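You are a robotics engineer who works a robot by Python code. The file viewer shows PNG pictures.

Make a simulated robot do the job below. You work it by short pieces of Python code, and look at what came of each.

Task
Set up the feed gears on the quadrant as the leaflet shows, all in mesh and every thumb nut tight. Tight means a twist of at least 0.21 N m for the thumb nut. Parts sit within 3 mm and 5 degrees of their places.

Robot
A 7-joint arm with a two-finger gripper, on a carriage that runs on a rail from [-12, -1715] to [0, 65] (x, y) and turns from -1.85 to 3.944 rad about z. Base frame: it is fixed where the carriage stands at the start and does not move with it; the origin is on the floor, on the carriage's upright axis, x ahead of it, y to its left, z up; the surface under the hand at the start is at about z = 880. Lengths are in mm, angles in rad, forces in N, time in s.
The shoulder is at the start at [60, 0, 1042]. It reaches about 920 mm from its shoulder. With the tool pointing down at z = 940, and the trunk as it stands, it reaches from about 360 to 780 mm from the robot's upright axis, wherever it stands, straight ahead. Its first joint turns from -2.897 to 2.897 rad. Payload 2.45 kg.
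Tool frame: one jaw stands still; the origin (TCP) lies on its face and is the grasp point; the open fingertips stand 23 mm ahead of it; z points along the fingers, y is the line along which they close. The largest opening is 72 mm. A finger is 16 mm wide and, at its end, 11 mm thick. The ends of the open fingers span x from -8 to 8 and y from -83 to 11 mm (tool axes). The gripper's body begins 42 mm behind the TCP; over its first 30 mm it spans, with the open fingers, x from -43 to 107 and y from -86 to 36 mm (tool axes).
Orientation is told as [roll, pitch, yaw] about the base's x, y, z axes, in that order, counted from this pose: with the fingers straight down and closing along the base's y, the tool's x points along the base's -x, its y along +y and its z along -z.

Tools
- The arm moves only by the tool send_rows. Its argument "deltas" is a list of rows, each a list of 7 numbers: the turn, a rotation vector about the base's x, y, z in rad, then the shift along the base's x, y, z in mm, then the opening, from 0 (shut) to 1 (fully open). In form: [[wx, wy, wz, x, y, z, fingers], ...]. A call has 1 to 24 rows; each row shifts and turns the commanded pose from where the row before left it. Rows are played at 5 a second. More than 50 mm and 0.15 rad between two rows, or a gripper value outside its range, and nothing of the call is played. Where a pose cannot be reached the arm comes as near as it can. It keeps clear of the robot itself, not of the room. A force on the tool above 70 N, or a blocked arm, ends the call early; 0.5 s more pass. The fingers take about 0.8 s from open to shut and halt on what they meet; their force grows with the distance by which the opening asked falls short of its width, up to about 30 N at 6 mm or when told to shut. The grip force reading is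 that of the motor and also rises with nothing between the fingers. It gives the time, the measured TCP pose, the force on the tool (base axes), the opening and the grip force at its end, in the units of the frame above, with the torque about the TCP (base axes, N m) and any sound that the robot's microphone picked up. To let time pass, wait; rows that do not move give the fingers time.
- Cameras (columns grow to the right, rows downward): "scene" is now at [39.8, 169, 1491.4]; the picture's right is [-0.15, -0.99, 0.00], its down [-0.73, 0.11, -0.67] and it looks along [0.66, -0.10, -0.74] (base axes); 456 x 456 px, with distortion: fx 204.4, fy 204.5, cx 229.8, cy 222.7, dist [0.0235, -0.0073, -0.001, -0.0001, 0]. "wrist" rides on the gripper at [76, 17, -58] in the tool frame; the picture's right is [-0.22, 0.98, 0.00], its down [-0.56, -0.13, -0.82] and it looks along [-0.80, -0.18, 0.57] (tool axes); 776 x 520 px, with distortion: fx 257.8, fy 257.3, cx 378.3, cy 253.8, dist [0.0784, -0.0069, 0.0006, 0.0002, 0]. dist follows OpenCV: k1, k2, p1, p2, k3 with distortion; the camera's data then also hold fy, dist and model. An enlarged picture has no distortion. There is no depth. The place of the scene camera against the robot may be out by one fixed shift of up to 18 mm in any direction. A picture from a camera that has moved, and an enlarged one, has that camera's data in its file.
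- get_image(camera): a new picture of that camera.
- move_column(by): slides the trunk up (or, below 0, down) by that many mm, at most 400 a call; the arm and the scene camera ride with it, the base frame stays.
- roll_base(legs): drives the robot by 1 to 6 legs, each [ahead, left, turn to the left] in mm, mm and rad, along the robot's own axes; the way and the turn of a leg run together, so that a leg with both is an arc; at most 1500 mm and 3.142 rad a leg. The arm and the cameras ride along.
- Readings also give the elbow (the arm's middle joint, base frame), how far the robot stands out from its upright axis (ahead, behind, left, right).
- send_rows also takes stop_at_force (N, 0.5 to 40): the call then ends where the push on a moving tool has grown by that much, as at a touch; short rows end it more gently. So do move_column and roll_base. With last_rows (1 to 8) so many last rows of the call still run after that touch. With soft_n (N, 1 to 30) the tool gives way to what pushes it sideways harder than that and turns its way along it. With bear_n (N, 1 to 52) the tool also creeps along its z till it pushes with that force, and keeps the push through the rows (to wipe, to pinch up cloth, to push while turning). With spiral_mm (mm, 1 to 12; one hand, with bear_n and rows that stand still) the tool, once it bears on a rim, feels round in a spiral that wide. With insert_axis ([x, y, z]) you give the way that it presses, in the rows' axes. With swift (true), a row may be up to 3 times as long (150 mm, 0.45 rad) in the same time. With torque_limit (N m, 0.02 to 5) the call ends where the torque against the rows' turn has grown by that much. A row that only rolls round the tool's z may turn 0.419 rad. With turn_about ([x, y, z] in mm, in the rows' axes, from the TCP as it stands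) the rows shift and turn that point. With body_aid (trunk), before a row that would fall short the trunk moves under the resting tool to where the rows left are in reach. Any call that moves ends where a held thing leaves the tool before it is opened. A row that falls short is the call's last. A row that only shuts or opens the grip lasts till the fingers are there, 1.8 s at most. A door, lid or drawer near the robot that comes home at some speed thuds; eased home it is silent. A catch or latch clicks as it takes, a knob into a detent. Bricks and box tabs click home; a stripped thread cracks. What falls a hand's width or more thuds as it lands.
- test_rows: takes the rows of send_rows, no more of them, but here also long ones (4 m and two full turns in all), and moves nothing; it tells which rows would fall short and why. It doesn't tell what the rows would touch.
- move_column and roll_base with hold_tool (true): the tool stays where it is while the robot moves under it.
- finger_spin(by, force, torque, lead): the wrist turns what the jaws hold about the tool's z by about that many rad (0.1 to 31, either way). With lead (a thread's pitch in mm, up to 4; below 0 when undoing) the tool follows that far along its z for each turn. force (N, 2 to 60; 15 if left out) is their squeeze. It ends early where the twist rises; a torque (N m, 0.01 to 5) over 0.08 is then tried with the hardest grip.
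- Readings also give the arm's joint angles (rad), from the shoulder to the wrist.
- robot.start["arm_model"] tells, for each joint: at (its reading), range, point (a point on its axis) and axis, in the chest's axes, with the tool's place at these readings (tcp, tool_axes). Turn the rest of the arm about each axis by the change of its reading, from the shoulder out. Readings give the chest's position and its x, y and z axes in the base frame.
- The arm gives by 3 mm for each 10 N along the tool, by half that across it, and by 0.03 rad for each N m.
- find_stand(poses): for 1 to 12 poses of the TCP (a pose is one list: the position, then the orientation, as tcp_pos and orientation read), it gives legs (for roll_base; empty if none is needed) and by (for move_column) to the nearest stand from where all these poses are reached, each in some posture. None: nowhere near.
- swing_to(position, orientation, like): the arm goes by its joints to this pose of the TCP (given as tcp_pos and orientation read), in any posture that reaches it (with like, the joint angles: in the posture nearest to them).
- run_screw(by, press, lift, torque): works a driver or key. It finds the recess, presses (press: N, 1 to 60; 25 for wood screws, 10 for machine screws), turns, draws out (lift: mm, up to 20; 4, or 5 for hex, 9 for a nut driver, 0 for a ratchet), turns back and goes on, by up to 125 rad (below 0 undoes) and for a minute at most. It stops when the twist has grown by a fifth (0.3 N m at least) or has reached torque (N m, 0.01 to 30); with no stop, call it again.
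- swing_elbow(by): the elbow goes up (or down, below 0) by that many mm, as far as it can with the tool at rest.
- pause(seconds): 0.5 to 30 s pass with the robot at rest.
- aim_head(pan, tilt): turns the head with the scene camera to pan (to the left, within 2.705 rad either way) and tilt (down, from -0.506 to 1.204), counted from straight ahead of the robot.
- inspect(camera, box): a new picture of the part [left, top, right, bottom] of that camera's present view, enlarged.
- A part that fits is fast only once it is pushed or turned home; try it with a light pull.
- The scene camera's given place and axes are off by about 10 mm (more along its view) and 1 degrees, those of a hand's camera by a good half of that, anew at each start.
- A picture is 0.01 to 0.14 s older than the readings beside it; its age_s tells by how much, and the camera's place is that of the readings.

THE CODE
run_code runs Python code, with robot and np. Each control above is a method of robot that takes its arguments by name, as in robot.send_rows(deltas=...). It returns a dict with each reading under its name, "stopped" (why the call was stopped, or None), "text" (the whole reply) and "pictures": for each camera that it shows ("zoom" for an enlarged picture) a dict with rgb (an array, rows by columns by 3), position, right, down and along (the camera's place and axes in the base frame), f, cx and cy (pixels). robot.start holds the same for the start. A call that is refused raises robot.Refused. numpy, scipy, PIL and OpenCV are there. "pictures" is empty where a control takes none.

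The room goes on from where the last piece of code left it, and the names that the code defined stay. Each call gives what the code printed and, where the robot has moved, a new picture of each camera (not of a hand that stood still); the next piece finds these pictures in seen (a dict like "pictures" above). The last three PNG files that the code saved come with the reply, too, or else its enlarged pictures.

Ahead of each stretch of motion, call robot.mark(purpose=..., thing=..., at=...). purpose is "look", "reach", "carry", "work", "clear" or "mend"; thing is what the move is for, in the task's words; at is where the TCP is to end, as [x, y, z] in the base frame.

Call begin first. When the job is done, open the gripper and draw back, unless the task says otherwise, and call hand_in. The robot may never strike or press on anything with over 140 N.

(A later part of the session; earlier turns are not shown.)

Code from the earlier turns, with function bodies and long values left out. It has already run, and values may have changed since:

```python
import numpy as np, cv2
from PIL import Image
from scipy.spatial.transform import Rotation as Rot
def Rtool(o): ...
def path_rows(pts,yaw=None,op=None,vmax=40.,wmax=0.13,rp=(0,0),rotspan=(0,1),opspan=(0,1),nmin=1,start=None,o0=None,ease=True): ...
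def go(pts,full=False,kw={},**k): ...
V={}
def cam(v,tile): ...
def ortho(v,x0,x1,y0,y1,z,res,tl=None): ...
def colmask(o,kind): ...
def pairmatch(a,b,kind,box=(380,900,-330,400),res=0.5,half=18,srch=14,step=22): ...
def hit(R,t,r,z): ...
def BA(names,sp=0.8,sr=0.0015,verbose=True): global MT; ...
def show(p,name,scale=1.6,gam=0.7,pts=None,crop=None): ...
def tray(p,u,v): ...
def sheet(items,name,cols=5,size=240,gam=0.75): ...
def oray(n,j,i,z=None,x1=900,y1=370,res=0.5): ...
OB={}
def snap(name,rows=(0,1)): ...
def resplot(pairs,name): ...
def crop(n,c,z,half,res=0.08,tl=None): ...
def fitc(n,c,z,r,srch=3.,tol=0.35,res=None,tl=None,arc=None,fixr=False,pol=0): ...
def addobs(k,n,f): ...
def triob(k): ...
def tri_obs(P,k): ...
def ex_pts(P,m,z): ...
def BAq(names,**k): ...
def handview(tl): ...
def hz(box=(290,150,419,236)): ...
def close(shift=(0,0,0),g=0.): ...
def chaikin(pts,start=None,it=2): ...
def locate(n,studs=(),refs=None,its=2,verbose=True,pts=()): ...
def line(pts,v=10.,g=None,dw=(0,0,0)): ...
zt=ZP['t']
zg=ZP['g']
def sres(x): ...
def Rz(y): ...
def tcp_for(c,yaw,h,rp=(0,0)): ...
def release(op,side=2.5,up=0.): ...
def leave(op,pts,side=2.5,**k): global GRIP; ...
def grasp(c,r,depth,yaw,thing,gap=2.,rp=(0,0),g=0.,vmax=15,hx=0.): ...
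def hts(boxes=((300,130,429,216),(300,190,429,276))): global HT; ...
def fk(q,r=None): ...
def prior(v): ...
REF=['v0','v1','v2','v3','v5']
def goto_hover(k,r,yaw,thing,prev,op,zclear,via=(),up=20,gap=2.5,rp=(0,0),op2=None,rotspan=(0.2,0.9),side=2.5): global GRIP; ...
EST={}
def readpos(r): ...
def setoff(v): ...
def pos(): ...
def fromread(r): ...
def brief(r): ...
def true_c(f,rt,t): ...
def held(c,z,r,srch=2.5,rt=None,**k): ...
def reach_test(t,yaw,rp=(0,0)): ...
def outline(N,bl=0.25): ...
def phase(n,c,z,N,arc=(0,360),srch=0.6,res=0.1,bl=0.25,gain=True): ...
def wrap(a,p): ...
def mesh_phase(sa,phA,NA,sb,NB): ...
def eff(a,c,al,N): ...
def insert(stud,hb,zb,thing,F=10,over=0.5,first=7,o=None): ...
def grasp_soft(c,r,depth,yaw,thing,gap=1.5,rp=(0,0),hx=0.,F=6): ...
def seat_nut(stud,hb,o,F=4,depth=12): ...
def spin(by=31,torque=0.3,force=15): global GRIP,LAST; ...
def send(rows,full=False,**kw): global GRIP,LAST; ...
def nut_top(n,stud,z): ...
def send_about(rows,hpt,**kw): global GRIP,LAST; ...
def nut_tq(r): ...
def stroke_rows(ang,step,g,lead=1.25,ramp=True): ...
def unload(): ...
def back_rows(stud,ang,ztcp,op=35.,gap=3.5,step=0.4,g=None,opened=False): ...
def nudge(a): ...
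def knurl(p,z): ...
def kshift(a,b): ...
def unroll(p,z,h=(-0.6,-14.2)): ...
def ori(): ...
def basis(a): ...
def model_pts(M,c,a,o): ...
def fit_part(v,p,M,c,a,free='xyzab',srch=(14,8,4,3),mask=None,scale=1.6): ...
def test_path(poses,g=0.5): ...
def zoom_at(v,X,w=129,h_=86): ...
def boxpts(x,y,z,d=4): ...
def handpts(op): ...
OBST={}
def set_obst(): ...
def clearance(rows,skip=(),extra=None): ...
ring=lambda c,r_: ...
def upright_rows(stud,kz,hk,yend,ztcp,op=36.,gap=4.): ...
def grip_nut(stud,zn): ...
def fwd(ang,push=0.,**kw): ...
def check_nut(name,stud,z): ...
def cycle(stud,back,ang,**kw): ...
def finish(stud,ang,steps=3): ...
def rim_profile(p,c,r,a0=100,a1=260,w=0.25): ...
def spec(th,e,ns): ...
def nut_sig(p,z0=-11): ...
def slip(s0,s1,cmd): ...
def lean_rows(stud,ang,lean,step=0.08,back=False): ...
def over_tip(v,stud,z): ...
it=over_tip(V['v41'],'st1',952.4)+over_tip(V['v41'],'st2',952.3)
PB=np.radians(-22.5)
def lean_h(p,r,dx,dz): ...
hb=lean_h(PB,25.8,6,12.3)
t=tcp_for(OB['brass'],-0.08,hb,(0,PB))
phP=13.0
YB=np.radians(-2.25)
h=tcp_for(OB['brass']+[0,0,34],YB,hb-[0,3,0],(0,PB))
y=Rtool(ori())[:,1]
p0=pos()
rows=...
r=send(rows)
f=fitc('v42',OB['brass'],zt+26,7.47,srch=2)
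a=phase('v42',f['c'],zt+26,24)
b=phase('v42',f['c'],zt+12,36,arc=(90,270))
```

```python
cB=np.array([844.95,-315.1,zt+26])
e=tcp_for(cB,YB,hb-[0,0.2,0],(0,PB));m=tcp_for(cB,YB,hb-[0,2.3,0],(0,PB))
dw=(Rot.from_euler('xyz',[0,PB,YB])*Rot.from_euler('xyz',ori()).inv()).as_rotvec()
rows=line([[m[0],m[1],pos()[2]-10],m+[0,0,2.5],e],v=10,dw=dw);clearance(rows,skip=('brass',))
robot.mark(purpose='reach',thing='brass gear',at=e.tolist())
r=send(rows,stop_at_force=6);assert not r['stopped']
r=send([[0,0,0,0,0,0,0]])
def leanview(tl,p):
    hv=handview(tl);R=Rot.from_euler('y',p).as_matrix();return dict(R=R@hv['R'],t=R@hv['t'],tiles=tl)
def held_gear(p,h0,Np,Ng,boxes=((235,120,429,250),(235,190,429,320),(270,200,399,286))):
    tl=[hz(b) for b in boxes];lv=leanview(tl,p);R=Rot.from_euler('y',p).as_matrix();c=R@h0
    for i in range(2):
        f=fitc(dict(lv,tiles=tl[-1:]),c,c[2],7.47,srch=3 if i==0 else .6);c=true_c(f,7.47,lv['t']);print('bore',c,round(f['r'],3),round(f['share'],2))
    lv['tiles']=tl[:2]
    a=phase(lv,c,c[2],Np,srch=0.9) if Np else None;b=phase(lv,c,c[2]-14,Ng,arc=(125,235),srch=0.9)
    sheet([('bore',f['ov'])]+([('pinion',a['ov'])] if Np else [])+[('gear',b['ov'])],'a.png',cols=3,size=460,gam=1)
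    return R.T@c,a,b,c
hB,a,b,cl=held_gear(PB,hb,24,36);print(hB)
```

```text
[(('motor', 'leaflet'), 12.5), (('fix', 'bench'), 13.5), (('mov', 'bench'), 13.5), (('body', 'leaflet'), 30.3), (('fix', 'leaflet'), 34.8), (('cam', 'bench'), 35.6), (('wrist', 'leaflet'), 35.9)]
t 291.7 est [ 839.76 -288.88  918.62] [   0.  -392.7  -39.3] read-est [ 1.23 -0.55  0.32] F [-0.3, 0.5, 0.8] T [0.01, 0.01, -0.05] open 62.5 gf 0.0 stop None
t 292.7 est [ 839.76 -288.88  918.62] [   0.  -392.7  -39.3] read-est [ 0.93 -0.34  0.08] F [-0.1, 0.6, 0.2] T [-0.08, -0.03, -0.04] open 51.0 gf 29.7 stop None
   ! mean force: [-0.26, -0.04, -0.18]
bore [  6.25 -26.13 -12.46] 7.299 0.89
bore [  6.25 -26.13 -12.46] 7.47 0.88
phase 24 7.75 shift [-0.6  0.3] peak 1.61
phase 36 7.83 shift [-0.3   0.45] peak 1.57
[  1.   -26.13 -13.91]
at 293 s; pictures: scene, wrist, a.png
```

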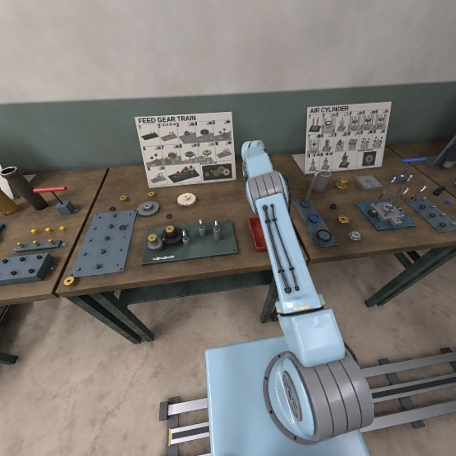

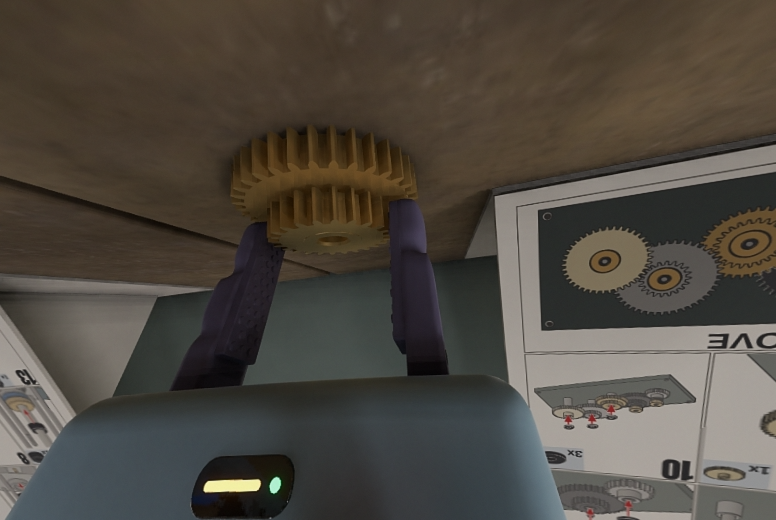

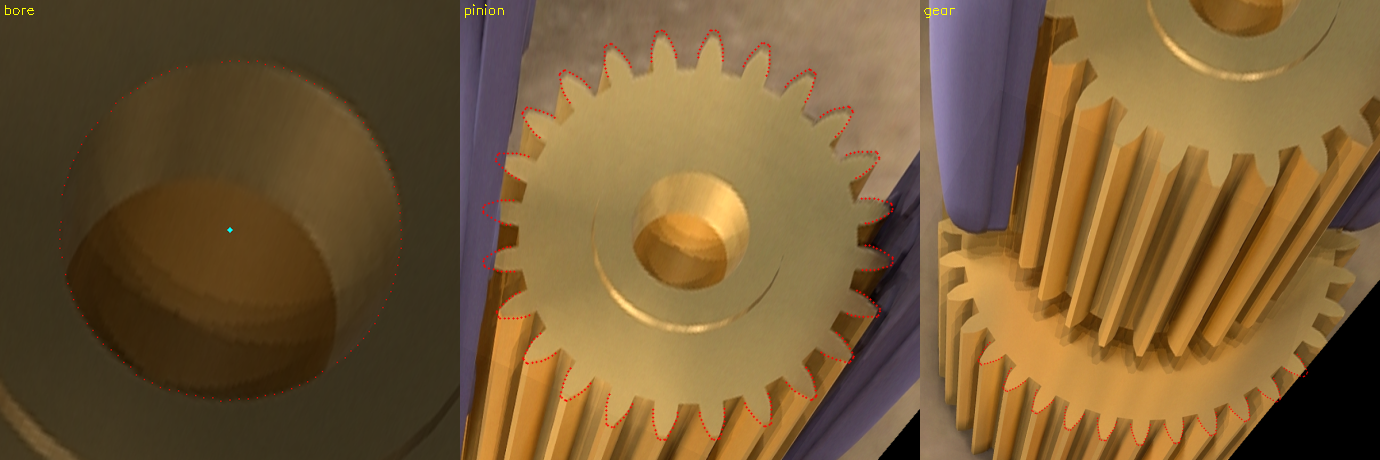

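```python
hB=Rot.from_euler('y',PB).as_matrix().T@np.array([6.0,-25.9,-12.1]);dn=Rot.from_euler('y',PB).as_matrix().T@np.array([0,0,-1.])
want=mesh_phase('st2',phP,20,'st3',36);yp=np.radians(wrap(want-7.6,10));print(want,np.degrees(yp))
h=tcp_for([*OB['st3'][:2],OB['st3'][2]+9],yp,hB+26*dn,(0,PB));p0=pos()
th=np.linspace(0,6.28,60);Rl=Rot.from_euler('y',PB).as_matrix()
gp=np.vstack([hB+26*dn+np.c_[r_*np.cos(th),r_*np.sin(th),0*th]@Rl for r_ in(8,14,20,26,32,38)])
rows=path_rows(chaikin([p0+[-5,0,50],[740,-170,1020],[590,10,1040],h]),yaw=yp,rp=(0,PB),vmax=36);clearance(rows,skip=('brass',),extra=gp);print(len(rows))
robot.mark(purpose='carry',thing='brass gear',at=h.tolist())
r=send(rows);assert not r['stopped'];print(r['joint angles'],r['elbow'])
v=snap('v43');ov=locate('v43')
hB2,a,b,cl=held_gear(PB,hB,24,36);print(hB2,hB)
```

```text
3.8430499548732513 -3.7569500451267483
[(('held', 'bench'), 6.8), (('held', 'st3'), 9.7), (('held', 'st4'), 11.7), (('motor', 'leaflet'), 16.5), (('fix', 'bench'), 20.7), (('mov', 'bench'), 20.7), (('held', 'n2'), 21.5)]
19
t 296.9 est [ 512.58   29.28 1011.77] [   0.  -392.7  -65.6] read-est [ 0.54 -0.06  0.5 ] F [-0.7, -0.4, -5.9] T [0.15, 0.02, 0.02] open 51.0 gf 29.5 stop None
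[-1.121, 0.559, -0.668, 1.878, 0.077, 0.569, 0.326] [184.6, -45.2, 1368.3]
v43 matches 1475 med 0.12 pts [] sd [0.02 0.03 0.02] 
  tool [ 511.93   28.66 1012.84] [   6.1 -392.1  -65.5] d [ 0.71  0.22 -0.05] fk [0.37 0.11 0.81] rot [ 1.81 -0.35  0.42]
bore [  6.29 -26.13 -12.5 ] 7.375 0.89
bore [  6.26 -26.12 -12.49] 7.472 0.86
phase 24 7.5 shift [-0.75  0.3 ] peak 1.72
phase 36 7.83 shift [-0.3   0.45] peak 1.56
[  1.01 -26.12 -13.94] [  0.91 -25.9  -13.48]
at 297 s; pictures: scene, wrist, a.png
```

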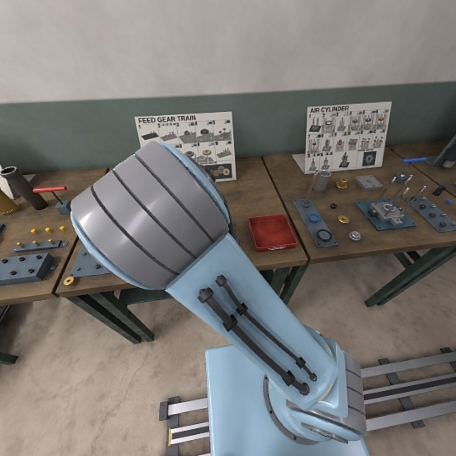

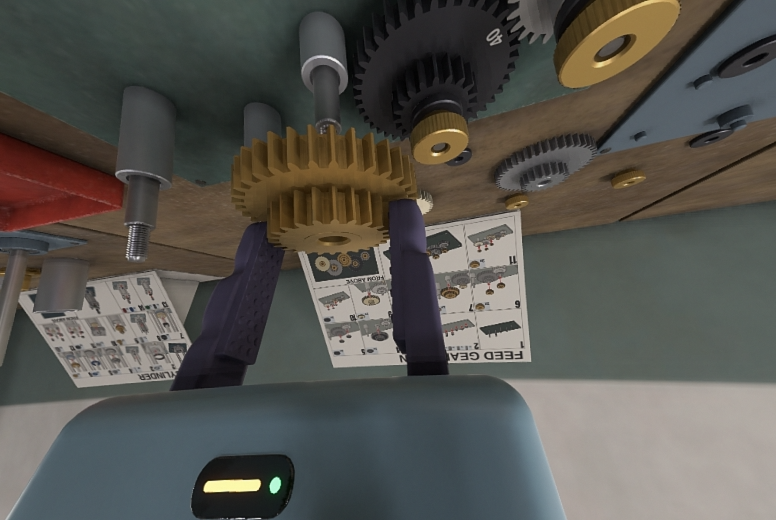

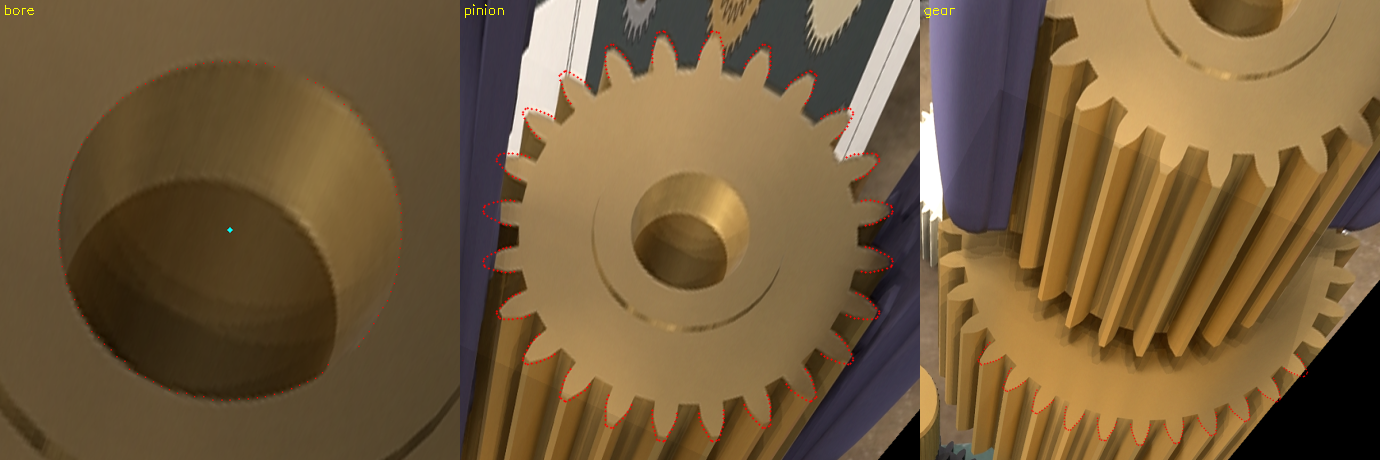

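```python
a=phase('v43',OB['st2'],zg+36,20,arc=(130,290));Image.fromarray(a['ov']).save('b.png')
phP=eff(a,OB['st2'],-118.2,20);want=mesh_phase('st2',phP,20,'st3',36);yp=np.radians(wrap(want-7.55,10));print(phP,want,np.degrees(yp))
hf=hB+26*dn;o=[0,PB,yp];e=tcp_for([*OB['st3'][:2],zg+24],yp,hf,(0,PB))
clearance(line([[e[0],e[1],pos()[2]-7],e]),skip=('brass',))
r=insert('st3',hf,zg+24,'brass gear',over=1.8,o=o,F=11)
```

```text
phase 20 12.9 shift [-0.15 -0.15] peak 1.87
12.724351471192868 3.996188026432769 -3.553811973567231
[(('fix', 'n2'), 4.4), (('fix', 'p2'), 5.9), (('fix', 'w2'), 6.2), (('fix', 'st2'), 14.1), (('fix', 'st2h'), 14.7), (('fix', 'g2'), 15.9), (('fix', 'st3h'), 20.0)]
corr [0.56 0.6 ] [-5.65 -0.24  1.12] to [512.48  29.27 956.95]
t 299.6 est [512.48  29.27 955.15] [   0.  -392.7  -62. ] read-est [ 0.37 -0.49  2.03] F [-0.9, 3.0, -2.3] T [0.18, 0.04, 0.01] open 51.0 gf 30.2 stop None
at 300 s; pictures: scene, wrist, b.png
```

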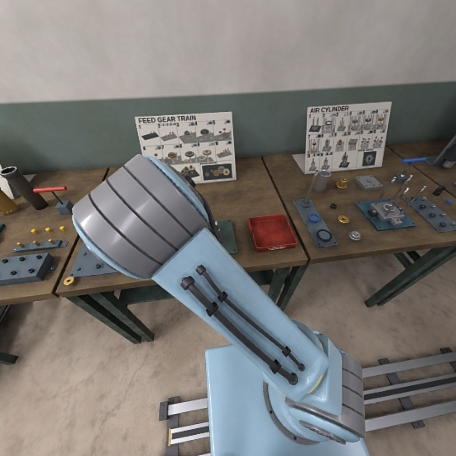

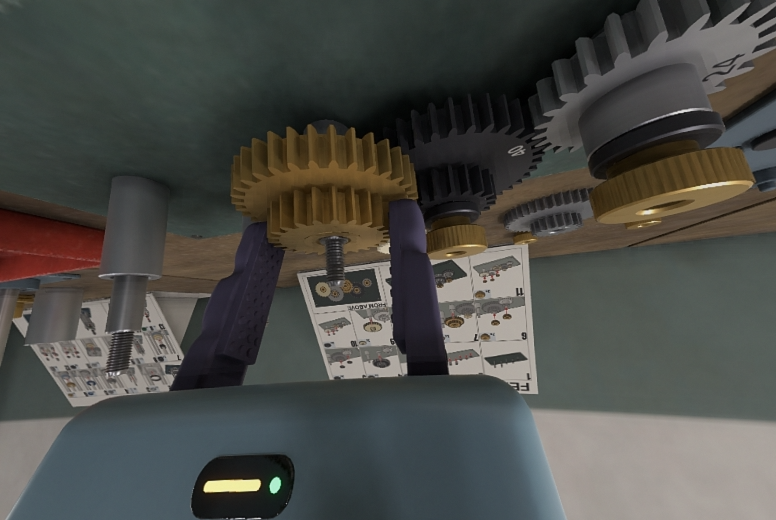

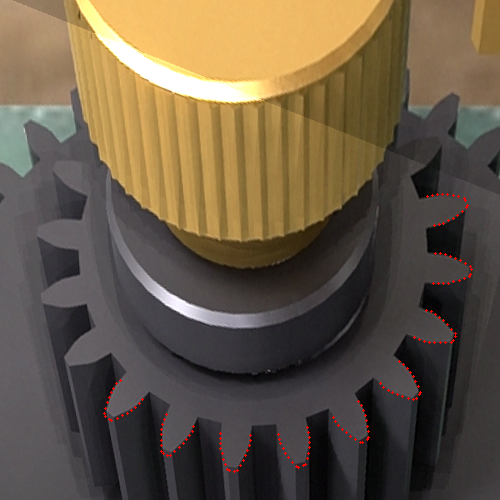

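```python
OBST.pop('brass');OBST.update(g3=(*OB['st3'][:2],38,zg+36),p3=(*OB['st3'][:2],26,zg+50))
robot.mark(purpose='clear',thing='brass gear',at=(pos()+[0,0,40]).tolist())
release(59,2.0)
YG=np.radians(-60);p0=pos()
rows=path_rows(chaikin([p0+[-8,0,85],[630,95,1030]]),yaw=YG,op=56,vmax=40,wmax=0.145,rotspan=(0.3,1),opspan=(0.5,1));clearance(rows)
robot.mark(purpose='reach',thing='grey gear',at=[630,95,1030])
r=send(rows)
v=snap('v44');ov=locate('v44')
r=robot.roll_base(legs=[[2.1,313,0]],hold_tool=True);LAST=r;fromread(r);print(r['text']);brief(r)
```

```text
t 301.1 est [512.61  31.26 955.15] [   0.  -392.7  -62. ] read-est [ 0.26 -0.71  0.63] F [-0.6, 0.2, 0.6] T [-0.01, 0.0, 0.03] open 58.8 gf 0.0 stop None
[(('fix', 'p3'), 1.9), (('fix', 'n2'), 3.4), (('fix', 'g3'), 4.1), (('mov', 'g3'), 4.1), (('mov', 'p3'), 6.1), (('fix', 'w2'), 6.8), (('fix', 'p2'), 7.7)]
t 304.3 est [ 630.   95. 1030.] [   -0.      0.  -1047.2] read-est [ 0.67 -1.64 -0.53] F [0.1, -0.1, 0.1] T [0.0, 0.02, 0.0] open 55.5 gf 0.0 stop None
v44 matches 761 med 0.11 pts [] sd [0.05 0.05 0.05] 
  tool [ 629.4    93.55 1029.12] [   -8.1    -1.8 -1052.4] d [-0.1   0.53 -0.39] fk [-0.76  1.23 -0.12] rot [-0.86 -0.72 -0.06]
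clock: 311.0
tcp_pos: [628.7, 94.5, 1029.9]
orientation: [-0.005, -0.002, -1.047]
contact_force: [-0.2, 0.0, 0.2]
ft_torque: [0.0, 0.01, 0.03]
opening: 55.5
grasp_force: 0.0
joint angles: [-0.497, 0.745, -0.749, 1.466, 0.147, 1.351, 0.328]
elbow: [330.7, 180.6, 1317.2]
trunk travel left (down, up): [-521.0, 69.0]
robot x, y, heading: [1.8, 60.6, 0.004]
stands out: [694.0, 228.0, 227.0, 1986.0]
chest position: [0.5, 61.7, 1038.3]
chest axes: [[1.0, 0.0037, 0.0], [-0.0037, 1.0, -0.0002], [0.0, 0.0002, 1.0]]
head pan, tilt: [-0.155, 0.836]
t 311.0 est [ 628.7    94.51 1029.99] [   -5.1    -2.2 -1047.1] read-est [0. 0. 0.] F [-0.2, 0.0, 0.2] T [0.0, 0.01, 0.03] open 55.5 gf 0.0 stop None
at 311 s; pictures: scene, wrist, 753_zoom.png, 754_zoom.png, 755_zoom.png
```

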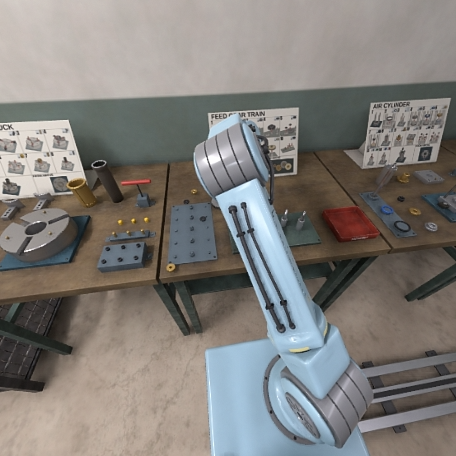

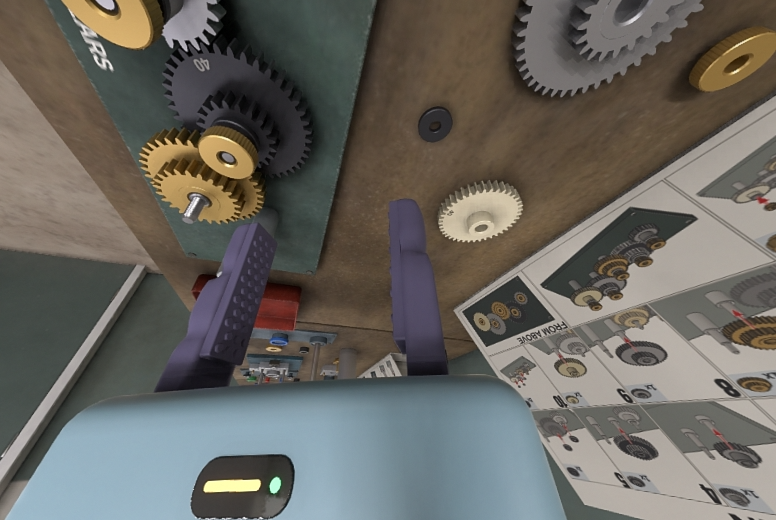

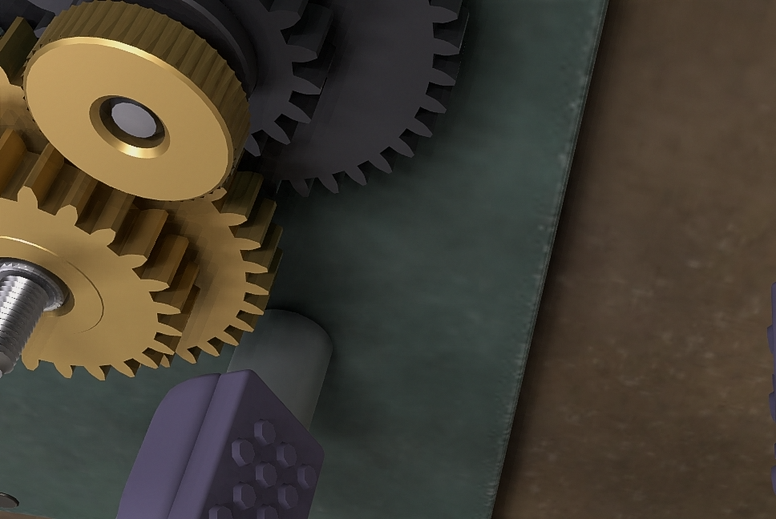

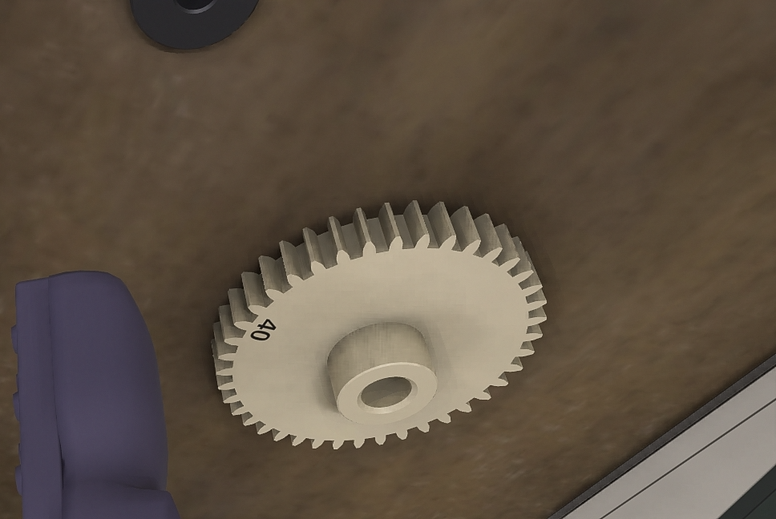

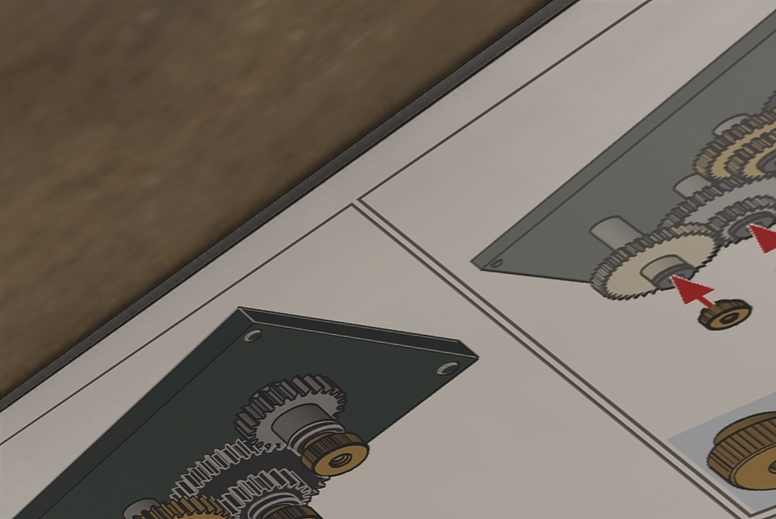

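```python
a=phase('v44',OB['st3'],zg+50,24);ph3=eff(a,OB['st3'],-62.2,24);print(a['c'],ph3)
g0=phase('v3',OB['grey'],zt+26,20,srch=0.9);print(g0['c'])
YG=np.radians(-60+wrap(g0['ph']+9-90+60,18));print(np.degrees(YG))
h=tcp_for(OB['grey']+[0,0,22],YG,[0,-25,-23])
robot.mark(purpose='reach',thing='grey gear',at=h.tolist())
r=go(chaikin([h+[-15,-10,45],h]),yaw=YG,vmax=40)
v=snap('v45');ov=locate('v45')
f=fitc('v45',OB['grey'],OB['grey'][2],7.47,srch=2);print(f['c'],f['r'],f['share'],OB['grey'])
g1=phase('v45',f['c'],zt+26,20);g2=phase('v45',f['c'],zt+12,44,arc=(20,220))
sheet([('brass',a['ov']),('pinion',g1['ov']),('gear',g2['ov'])],'a.png',cols=3,size=460,gam=1)
```

```text
phase 24 3.75 shift [0.3 0. ] peak 2.35
[517.17   3.05 944.85] 4.383534456467289
phase 20 0.6 shift [-0.3  -0.15] peak 1.92
[727.89 163.46 906.87]
-62.40000000000001
t 312.6 est [750.35 175.2  951.87] [    0.     -0.  -1089.1] read-est [-0.18  1.29  0.  ] F [-0.3, 0.0, -0.2] T [-0.01, -0.04, -0.01] open 55.5 gf 0.2 stop None
v45 matches 265 med 0.17 pts [] sd [0.09 0.08 0.06] 
  tool [749.46 175.17 951.09] [   -3.2     1.7 -1088.5] d [-0.72 -0.61 -1.17] fk [-0.63 -1.54 -1.64] rot [-1.51 -0.84 -0.41]
[727.82 163.21 906.87] 7.416325844135141 0.5 [728.19 163.61 906.87]
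phase 20 0.6 shift [0.  0.3] peak 1.94
phase 44 0.82 shift [0.15 0.3 ] peak 2.05
at 313 s; pictures: scene, wrist, a.png
```

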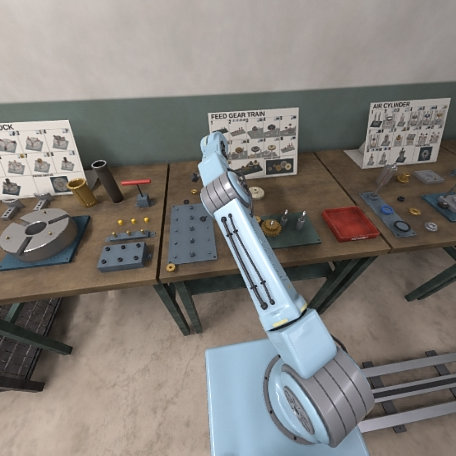

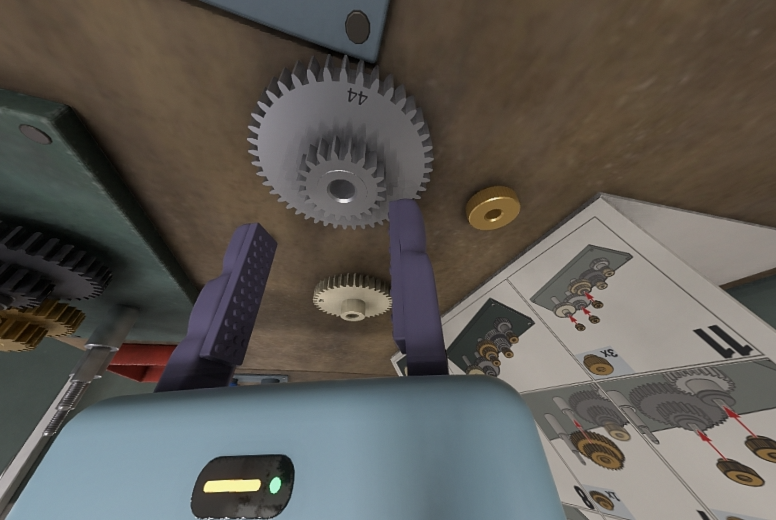

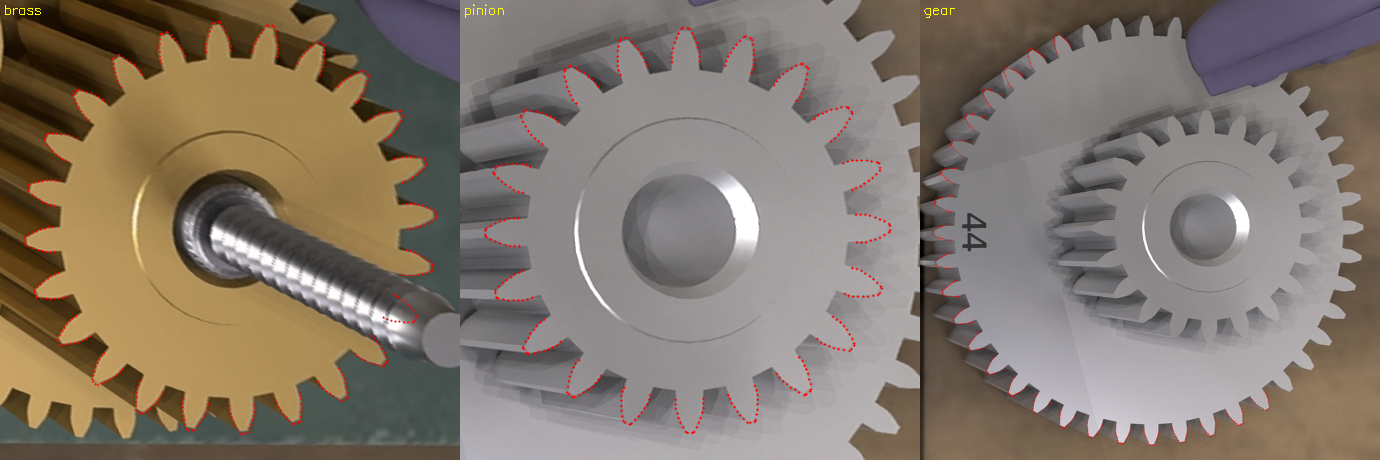

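```python
OBST.pop('grey');OBST.pop('greyh')
r=grasp(g1['c'],21.8,11,YG,'grey gear');assert 40<r['opening']<45
want=mesh_phase('st3',ph3,24,'st4',44);yp=YG+np.radians(wrap(want-0.7,360/44));print(want,np.degrees(yp))
h=tcp_for([*OB['st4'][:2],OB['st4'][2]+9],yp,[0,-21.8,-38]);p0=pos()
gp=np.vstack([np.array([0,-21.8,-38])+np.c_[r_*np.cos(th),r_*np.sin(th),0*th] for r_ in(8,14,20,26,32,39,46)])
rows=path_rows(chaikin([p0+[0,0,55],[630,0,1040],h]),yaw=yp,vmax=36);clearance(rows,extra=gp);print(len(rows))
robot.mark(purpose='carry',thing='grey gear',at=h.tolist())
r=send(rows);assert not r['stopped']
v=snap('v46');ov=locate('v46')
hts(((285,130,414,216),(285,190,414,276)));f=held((0,-21.8),-11.5,7.47,rt=7.47)
a=phase(handview(v['tiles']),f['h'],f['h'][2]-14,44,arc=(125,235));b=phase('v46',OB['st3'],zg+50,24)
sheet([('top',f['ov']),('grey',a['ov']),('brass',b['ov'])],'b.png',cols=3,size=460,gam=1)
```

```text
t 314.8 est [747.32 173.71 918.87] [   -0.      0.  -1089.1] read-est [ 0.72 -1.74 -0.77] F [0.1, 0.2, -0.8] T [-0.03, 0.14, 0.0] open 43.0 gf 29.7 stop None
3.6868404768295626 -59.41315952317045
[(('held', 'bench'), 8.2), (('held', 'st5'), 9.5), (('held', 'st4'), 9.7), (('held', 'st5h'), 15.9), (('fix', 'bench'), 23.7), (('mov', 'bench'), 23.7), (('mov', 'st5'), 26.1)]
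12
t 317.7 est [ 567.28  -46.   1025.72] [    0.    -0. -1037.] read-est [-0.29 -1.47 -0.23] F [0.6, -0.6, -5.9] T [0.06, -0.1, 0.01] open 43.0 gf 29.9 stop None
v46 matches 631 med 0.1 pts [] sd [0.05 0.06 0.05] 
  tool [ 568.03  -47.7  1026.17] [    2.5     1.9 -1042.7] d [ 0.52 -0.53 -0.62] fk [ 0.18 -1.54 -1.05] rot [-0.45 -0.82 -0.05]
held [ -1.35 -21.8  -11.5 ] 7.426 0.71 -> [ -0.88 -22.   -11.89]
phase 44 6.0 shift [0.   0.15] peak 2.03
phase 24 3.75 shift [0.15 0.  ] peak 1.81
at 318 s; pictures: scene, wrist, b.png
```

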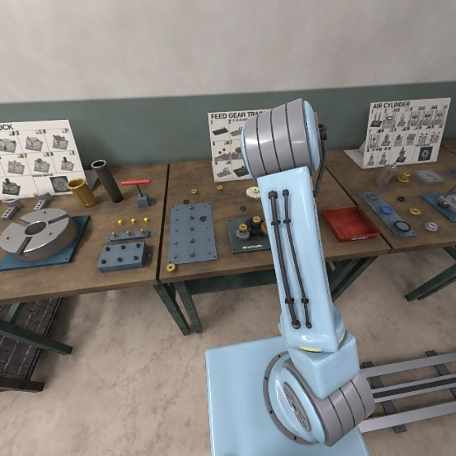

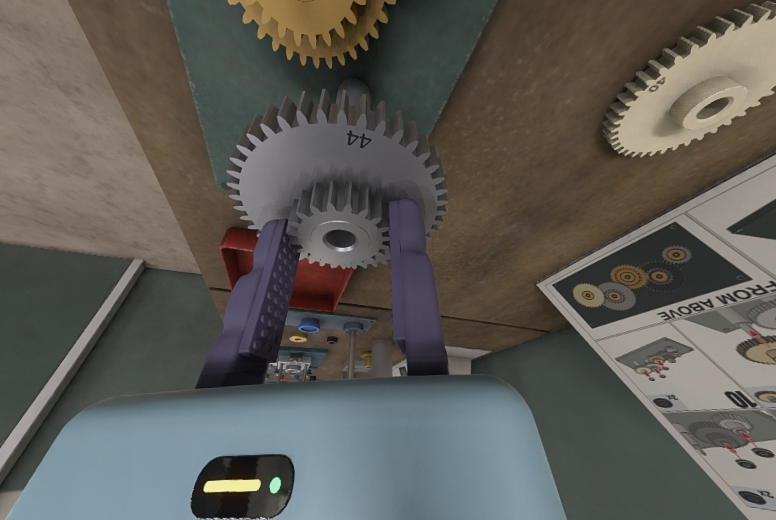

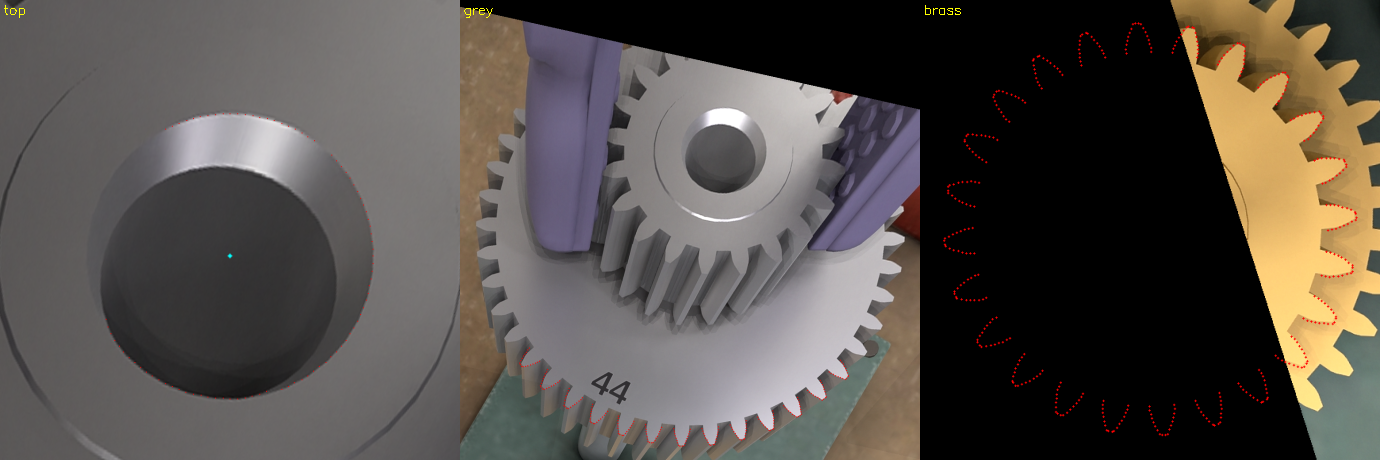

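```python
yw=np.degrees(ori()[2])
phS=eff(b,OB['st3'],-62.2,24);phB=eff(a,f['h'],117.8-yw,44)
dy=wrap(mesh_phase('st3',phS,24,'st4',44)-(phB+yw),360/44);print(phS,phB,dy)
r=insert('st4',f['h']-[0,0,26],zg+38,'grey gear',over=1.8,o=[0,0,np.radians(yw+dy)],F=11)
p=hz((270,60,399,146));show(p,'a.png')
```

```text
4.066767228233644 5.804853046269129 0.5250489948214723
corr [-0.16  1.12] [-2.93  1.21  9.17] to [567.86 -46.59 970.74]
t 320.3 est [567.86 -46.59 968.94] [    0.      0.  -1033.5] read-est [0.27 0.82 1.79] F [-2.2, 0.4, 0.7] T [0.06, -0.06, -0.01] open 43.0 gf 29.7 stop None
at 320 s; pictures: scene, wrist, a.png
```

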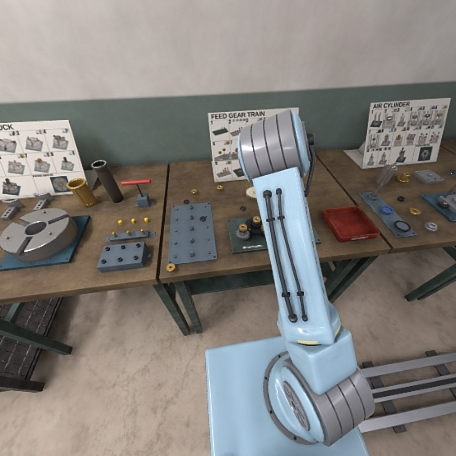

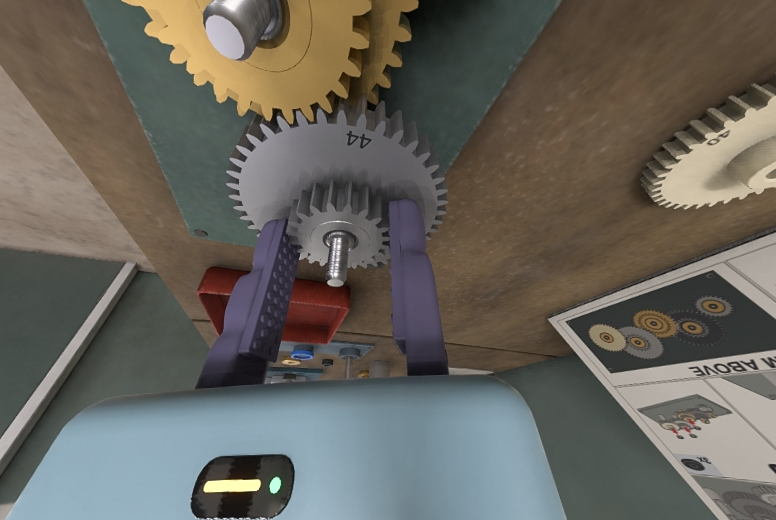

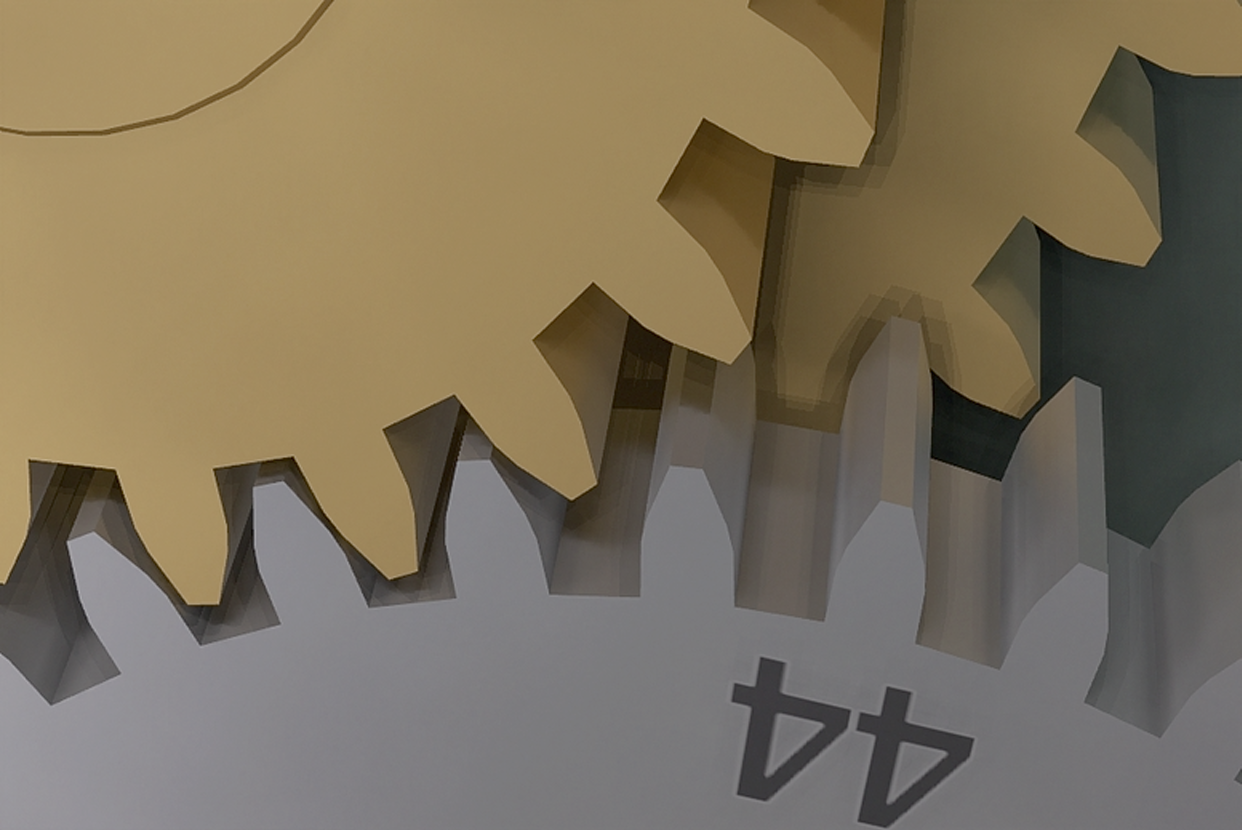

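```python
OBST.update(g4=(*OB['st4'][:2],46,zg+50),p4=(*OB['st4'][:2],22,zg+64))
a=phase(handview([hz((270,170,410,280))]),f['h'],f['h'][2],20,arc=(120,240));ph4=(a['ph']+np.degrees(ori()[2]))%18;print(ph4)
YC=np.radians(-58)
r=goto_hover('cream',12.6,YC,'cream gear','grey gear',50,1045,via=[[735,0,1000]],up=22,op2=36)
v=snap('v47');ov=locate('v47')
f=fitc('v47',OB['cream'],OB['cream'][2],7.47,srch=2);print(f['c'],f['r'],f['share'],OB['cream'])
g2=phase('v47',f['c'],zt+12,40,arc=(20,220))
sheet([('bore',f['ov']),('gear',g2['ov'])],'a.png',cols=2,size=500,gam=1)
```

```text
phase 20 9.6 shift [0.   0.15] peak 1.79
4.382042282324242
t 321.9 est [570.01 -45.31 968.94] [    0.      0.  -1033.5] read-est [0.46 0.61 0.8 ] F [-0.4, -0.2, -0.3] T [0.01, 0.0, -0.04] open 49.6 gf 0.0 stop None
t 324.0 est [775.92   9.99 951.87] [    0.      0.  -1012.3] read-est [ 1.89 -0.23 -0.03] F [0.4, 0.1, -0.4] T [0.03, 0.0, 0.01] open 36.5 gf 0.1 stop None
v47 matches 348 med 0.14 pts [] sd [0.1  0.06 0.06] 
  tool [777.32  10.73 951.8 ] [   -8.     -0.9 -1011.2] d [ 0.15  0.47 -0.51] fk [-0.08 -0.36 -0.15] rot [-0.51 -0.82  0.81]
[762.92   1.75 906.87] 7.48550251743854 0.8083333333333333 [763.11   1.99 906.87]
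phase 40 1.05 shift [0.15 0.3 ] peak 1.93
at 324 s; pictures: scene, wrist, a.png
```

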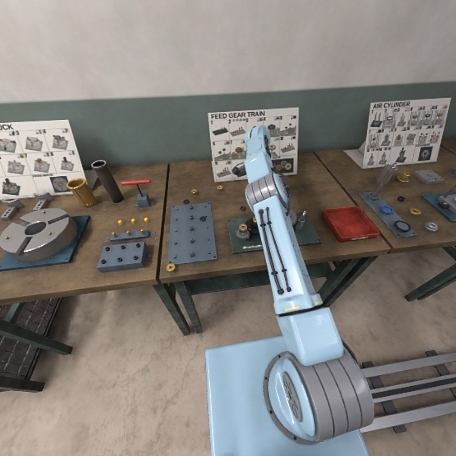

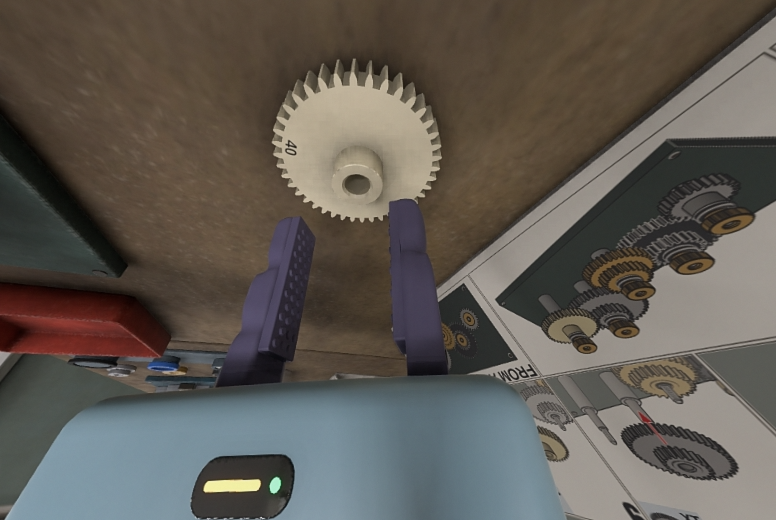

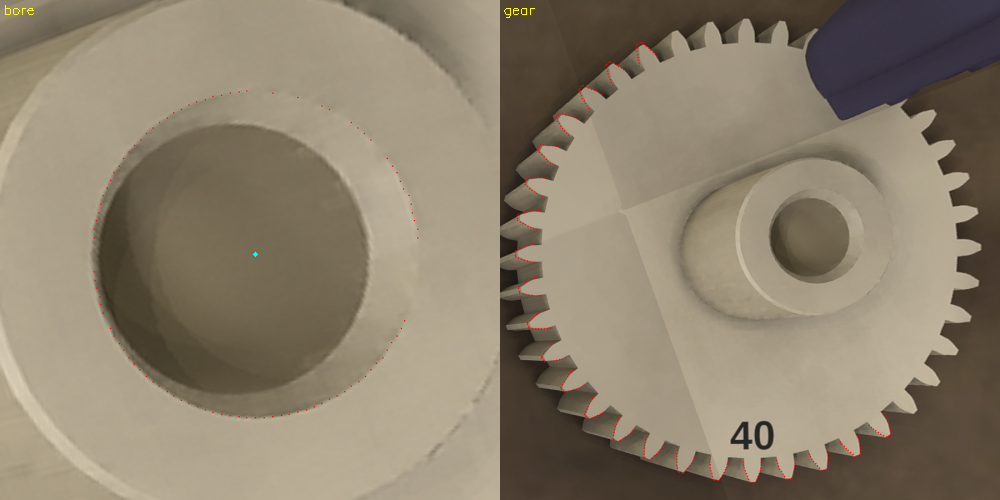

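```python
OBST.pop('cream');OBST.pop('creamh')
r=grasp(f['c'],12.6,11.5,YC,'cream gear',hx=-0.7);assert 22<r['opening']<27
want=mesh_phase('st4',ph4,20,'st5',40);yp=YC+np.radians(wrap(want-1.05,9));print(want,np.degrees(yp))
h=tcp_for([*OB['st5'][:2],OB['st5'][2]+9],yp,[-0.7,-12.6,-37.5]);p0=pos()
gp=np.vstack([np.array([0,-12.6,-37.5])+np.c_[r_*np.cos(th),r_*np.sin(th),0*th] for r_ in(8,14,20,26,32,37,42)])
rows=path_rows(chaikin([p0+[-5,0,60],[630,-85,1055],h]),yaw=yp,vmax=36);clearance(rows,extra=gp);print(len(rows))
robot.mark(purpose='carry',thing='cream gear',at=h.tolist())
r=send(rows);assert not r['stopped']
v=snap('v48');ov=locate('v48')
hts();f=held((0,-12.6),-11.5,7.47,rt=7.47);f2=held(f['h'],f['h'][2],12.09,srch=1,rt=12.09)
a=phase(handview(v['tiles']),f['h'],f['h'][2]-14,40,arc=(125,235));b=phase('v48',OB['st4'],zg+64,20,arc=(120,330))
sheet([('top',f['ov']),('cream',a['ov']),('grey',b['ov'])],'b.png',cols=3,size=460,gam=1)
```

```text
t 325.6 est [774.14   7.94 918.37] [    0.      0.  -1012.3] read-est [-1.05  0.13 -0.37] F [-0.3, -0.2, 1.0] T [-0.08, 0.05, -0.04] open 23.5 gf 29.9 stop None
4.796172377675404 -54.2538276223246
[(('held', 'bench'), 8.0), (('held', 'st5'), 9.4), (('fix', 'bench'), 23.0), (('mov', 'bench'), 23.0), (('mov', 'st5'), 25.1), (('fix', 'st5'), 25.3), (('held', 'st4'), 26.1)]
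12
t 328.5 est [ 530.75 -102.95 1039.45] [   0.     0.  -946.9] read-est [-1.76  0.03  0.42] F [0.1, 0.4, -0.3] T [0.01, -0.01, -0.02] open 23.5 gf 30.1 stop None
v48 matches 694 med 0.09 pts [] sd [0.04 0.07 0.08] 
  tool [ 529.57 -103.82 1039.5 ] [  10.7    0.4 -943.1] d [ 0.86 -0.32 -0.92] fk [ 0.62 -1.15 -1.15] rot [-1.1  -0.08 -0.61]
held [ -0.23 -12.53 -11.5 ] 7.502 0.81 -> [ -0.57 -12.43 -11.22]
held [ -0.56 -12.41 -11.22] 12.087 0.78 -> [ -0.54 -12.42 -11.24]
phase 40 5.1 shift [0.  0.3] peak 1.65
phase 20 3.9 shift [0.3 0.3] peak 1.83
at 328 s; pictures: scene, wrist, b.png
```

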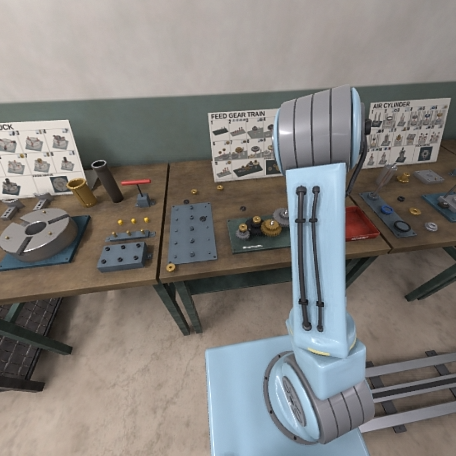

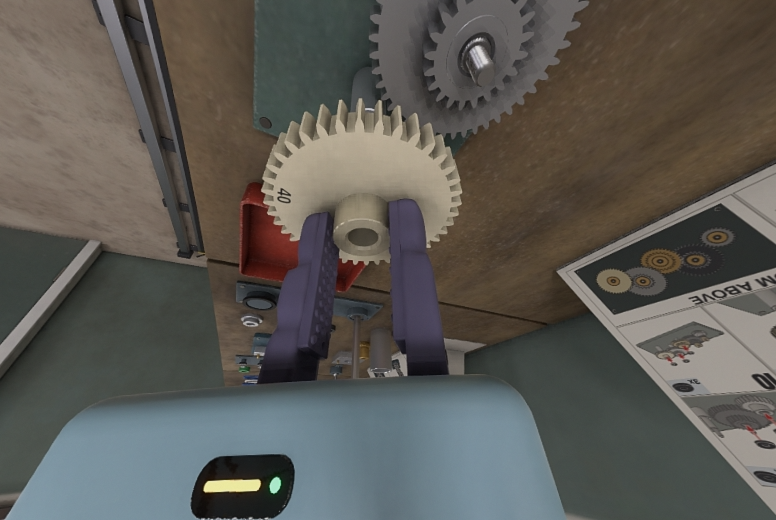

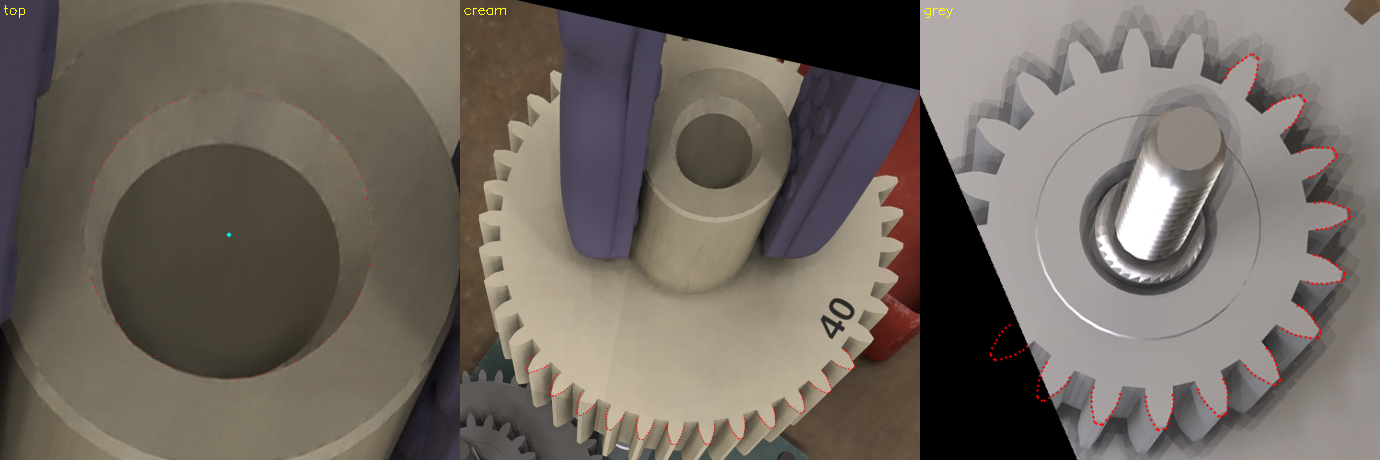

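```python
yw=np.degrees(ori()[2])
phS=eff(b,OB['st4'],-118.3,20);phB=eff(a,f['h'],61.7-yw,40)
dy=wrap(mesh_phase('st4',phS,20,'st5',40)-(phB+yw),9);print(phS,phB,dy)
r=insert('st5',f['h']-[0,0,26],zg+52,'cream gear',over=0.7,o=[0,0,np.radians(yw+dy)],F=8)
p=hz((380,90,509,176));show(p,'a.png')
```

```text
4.2492657422640026 4.91342055765094 -0.017091428537845843
corr [0.93 0.91] [-6.58  8.43 -0.3 ] to [ 530.51 -102.91  984.07]
t 331.0 est [ 530.51 -102.91  983.37] [  -0.     0.  -943.4] read-est [0.64 0.32 0.42] F [0.1, 0.8, 2.6] T [-0.03, -0.05, -0.02] open 23.5 gf 30.1 stop None
at 331 s; pictures: scene, wrist, a.png
```

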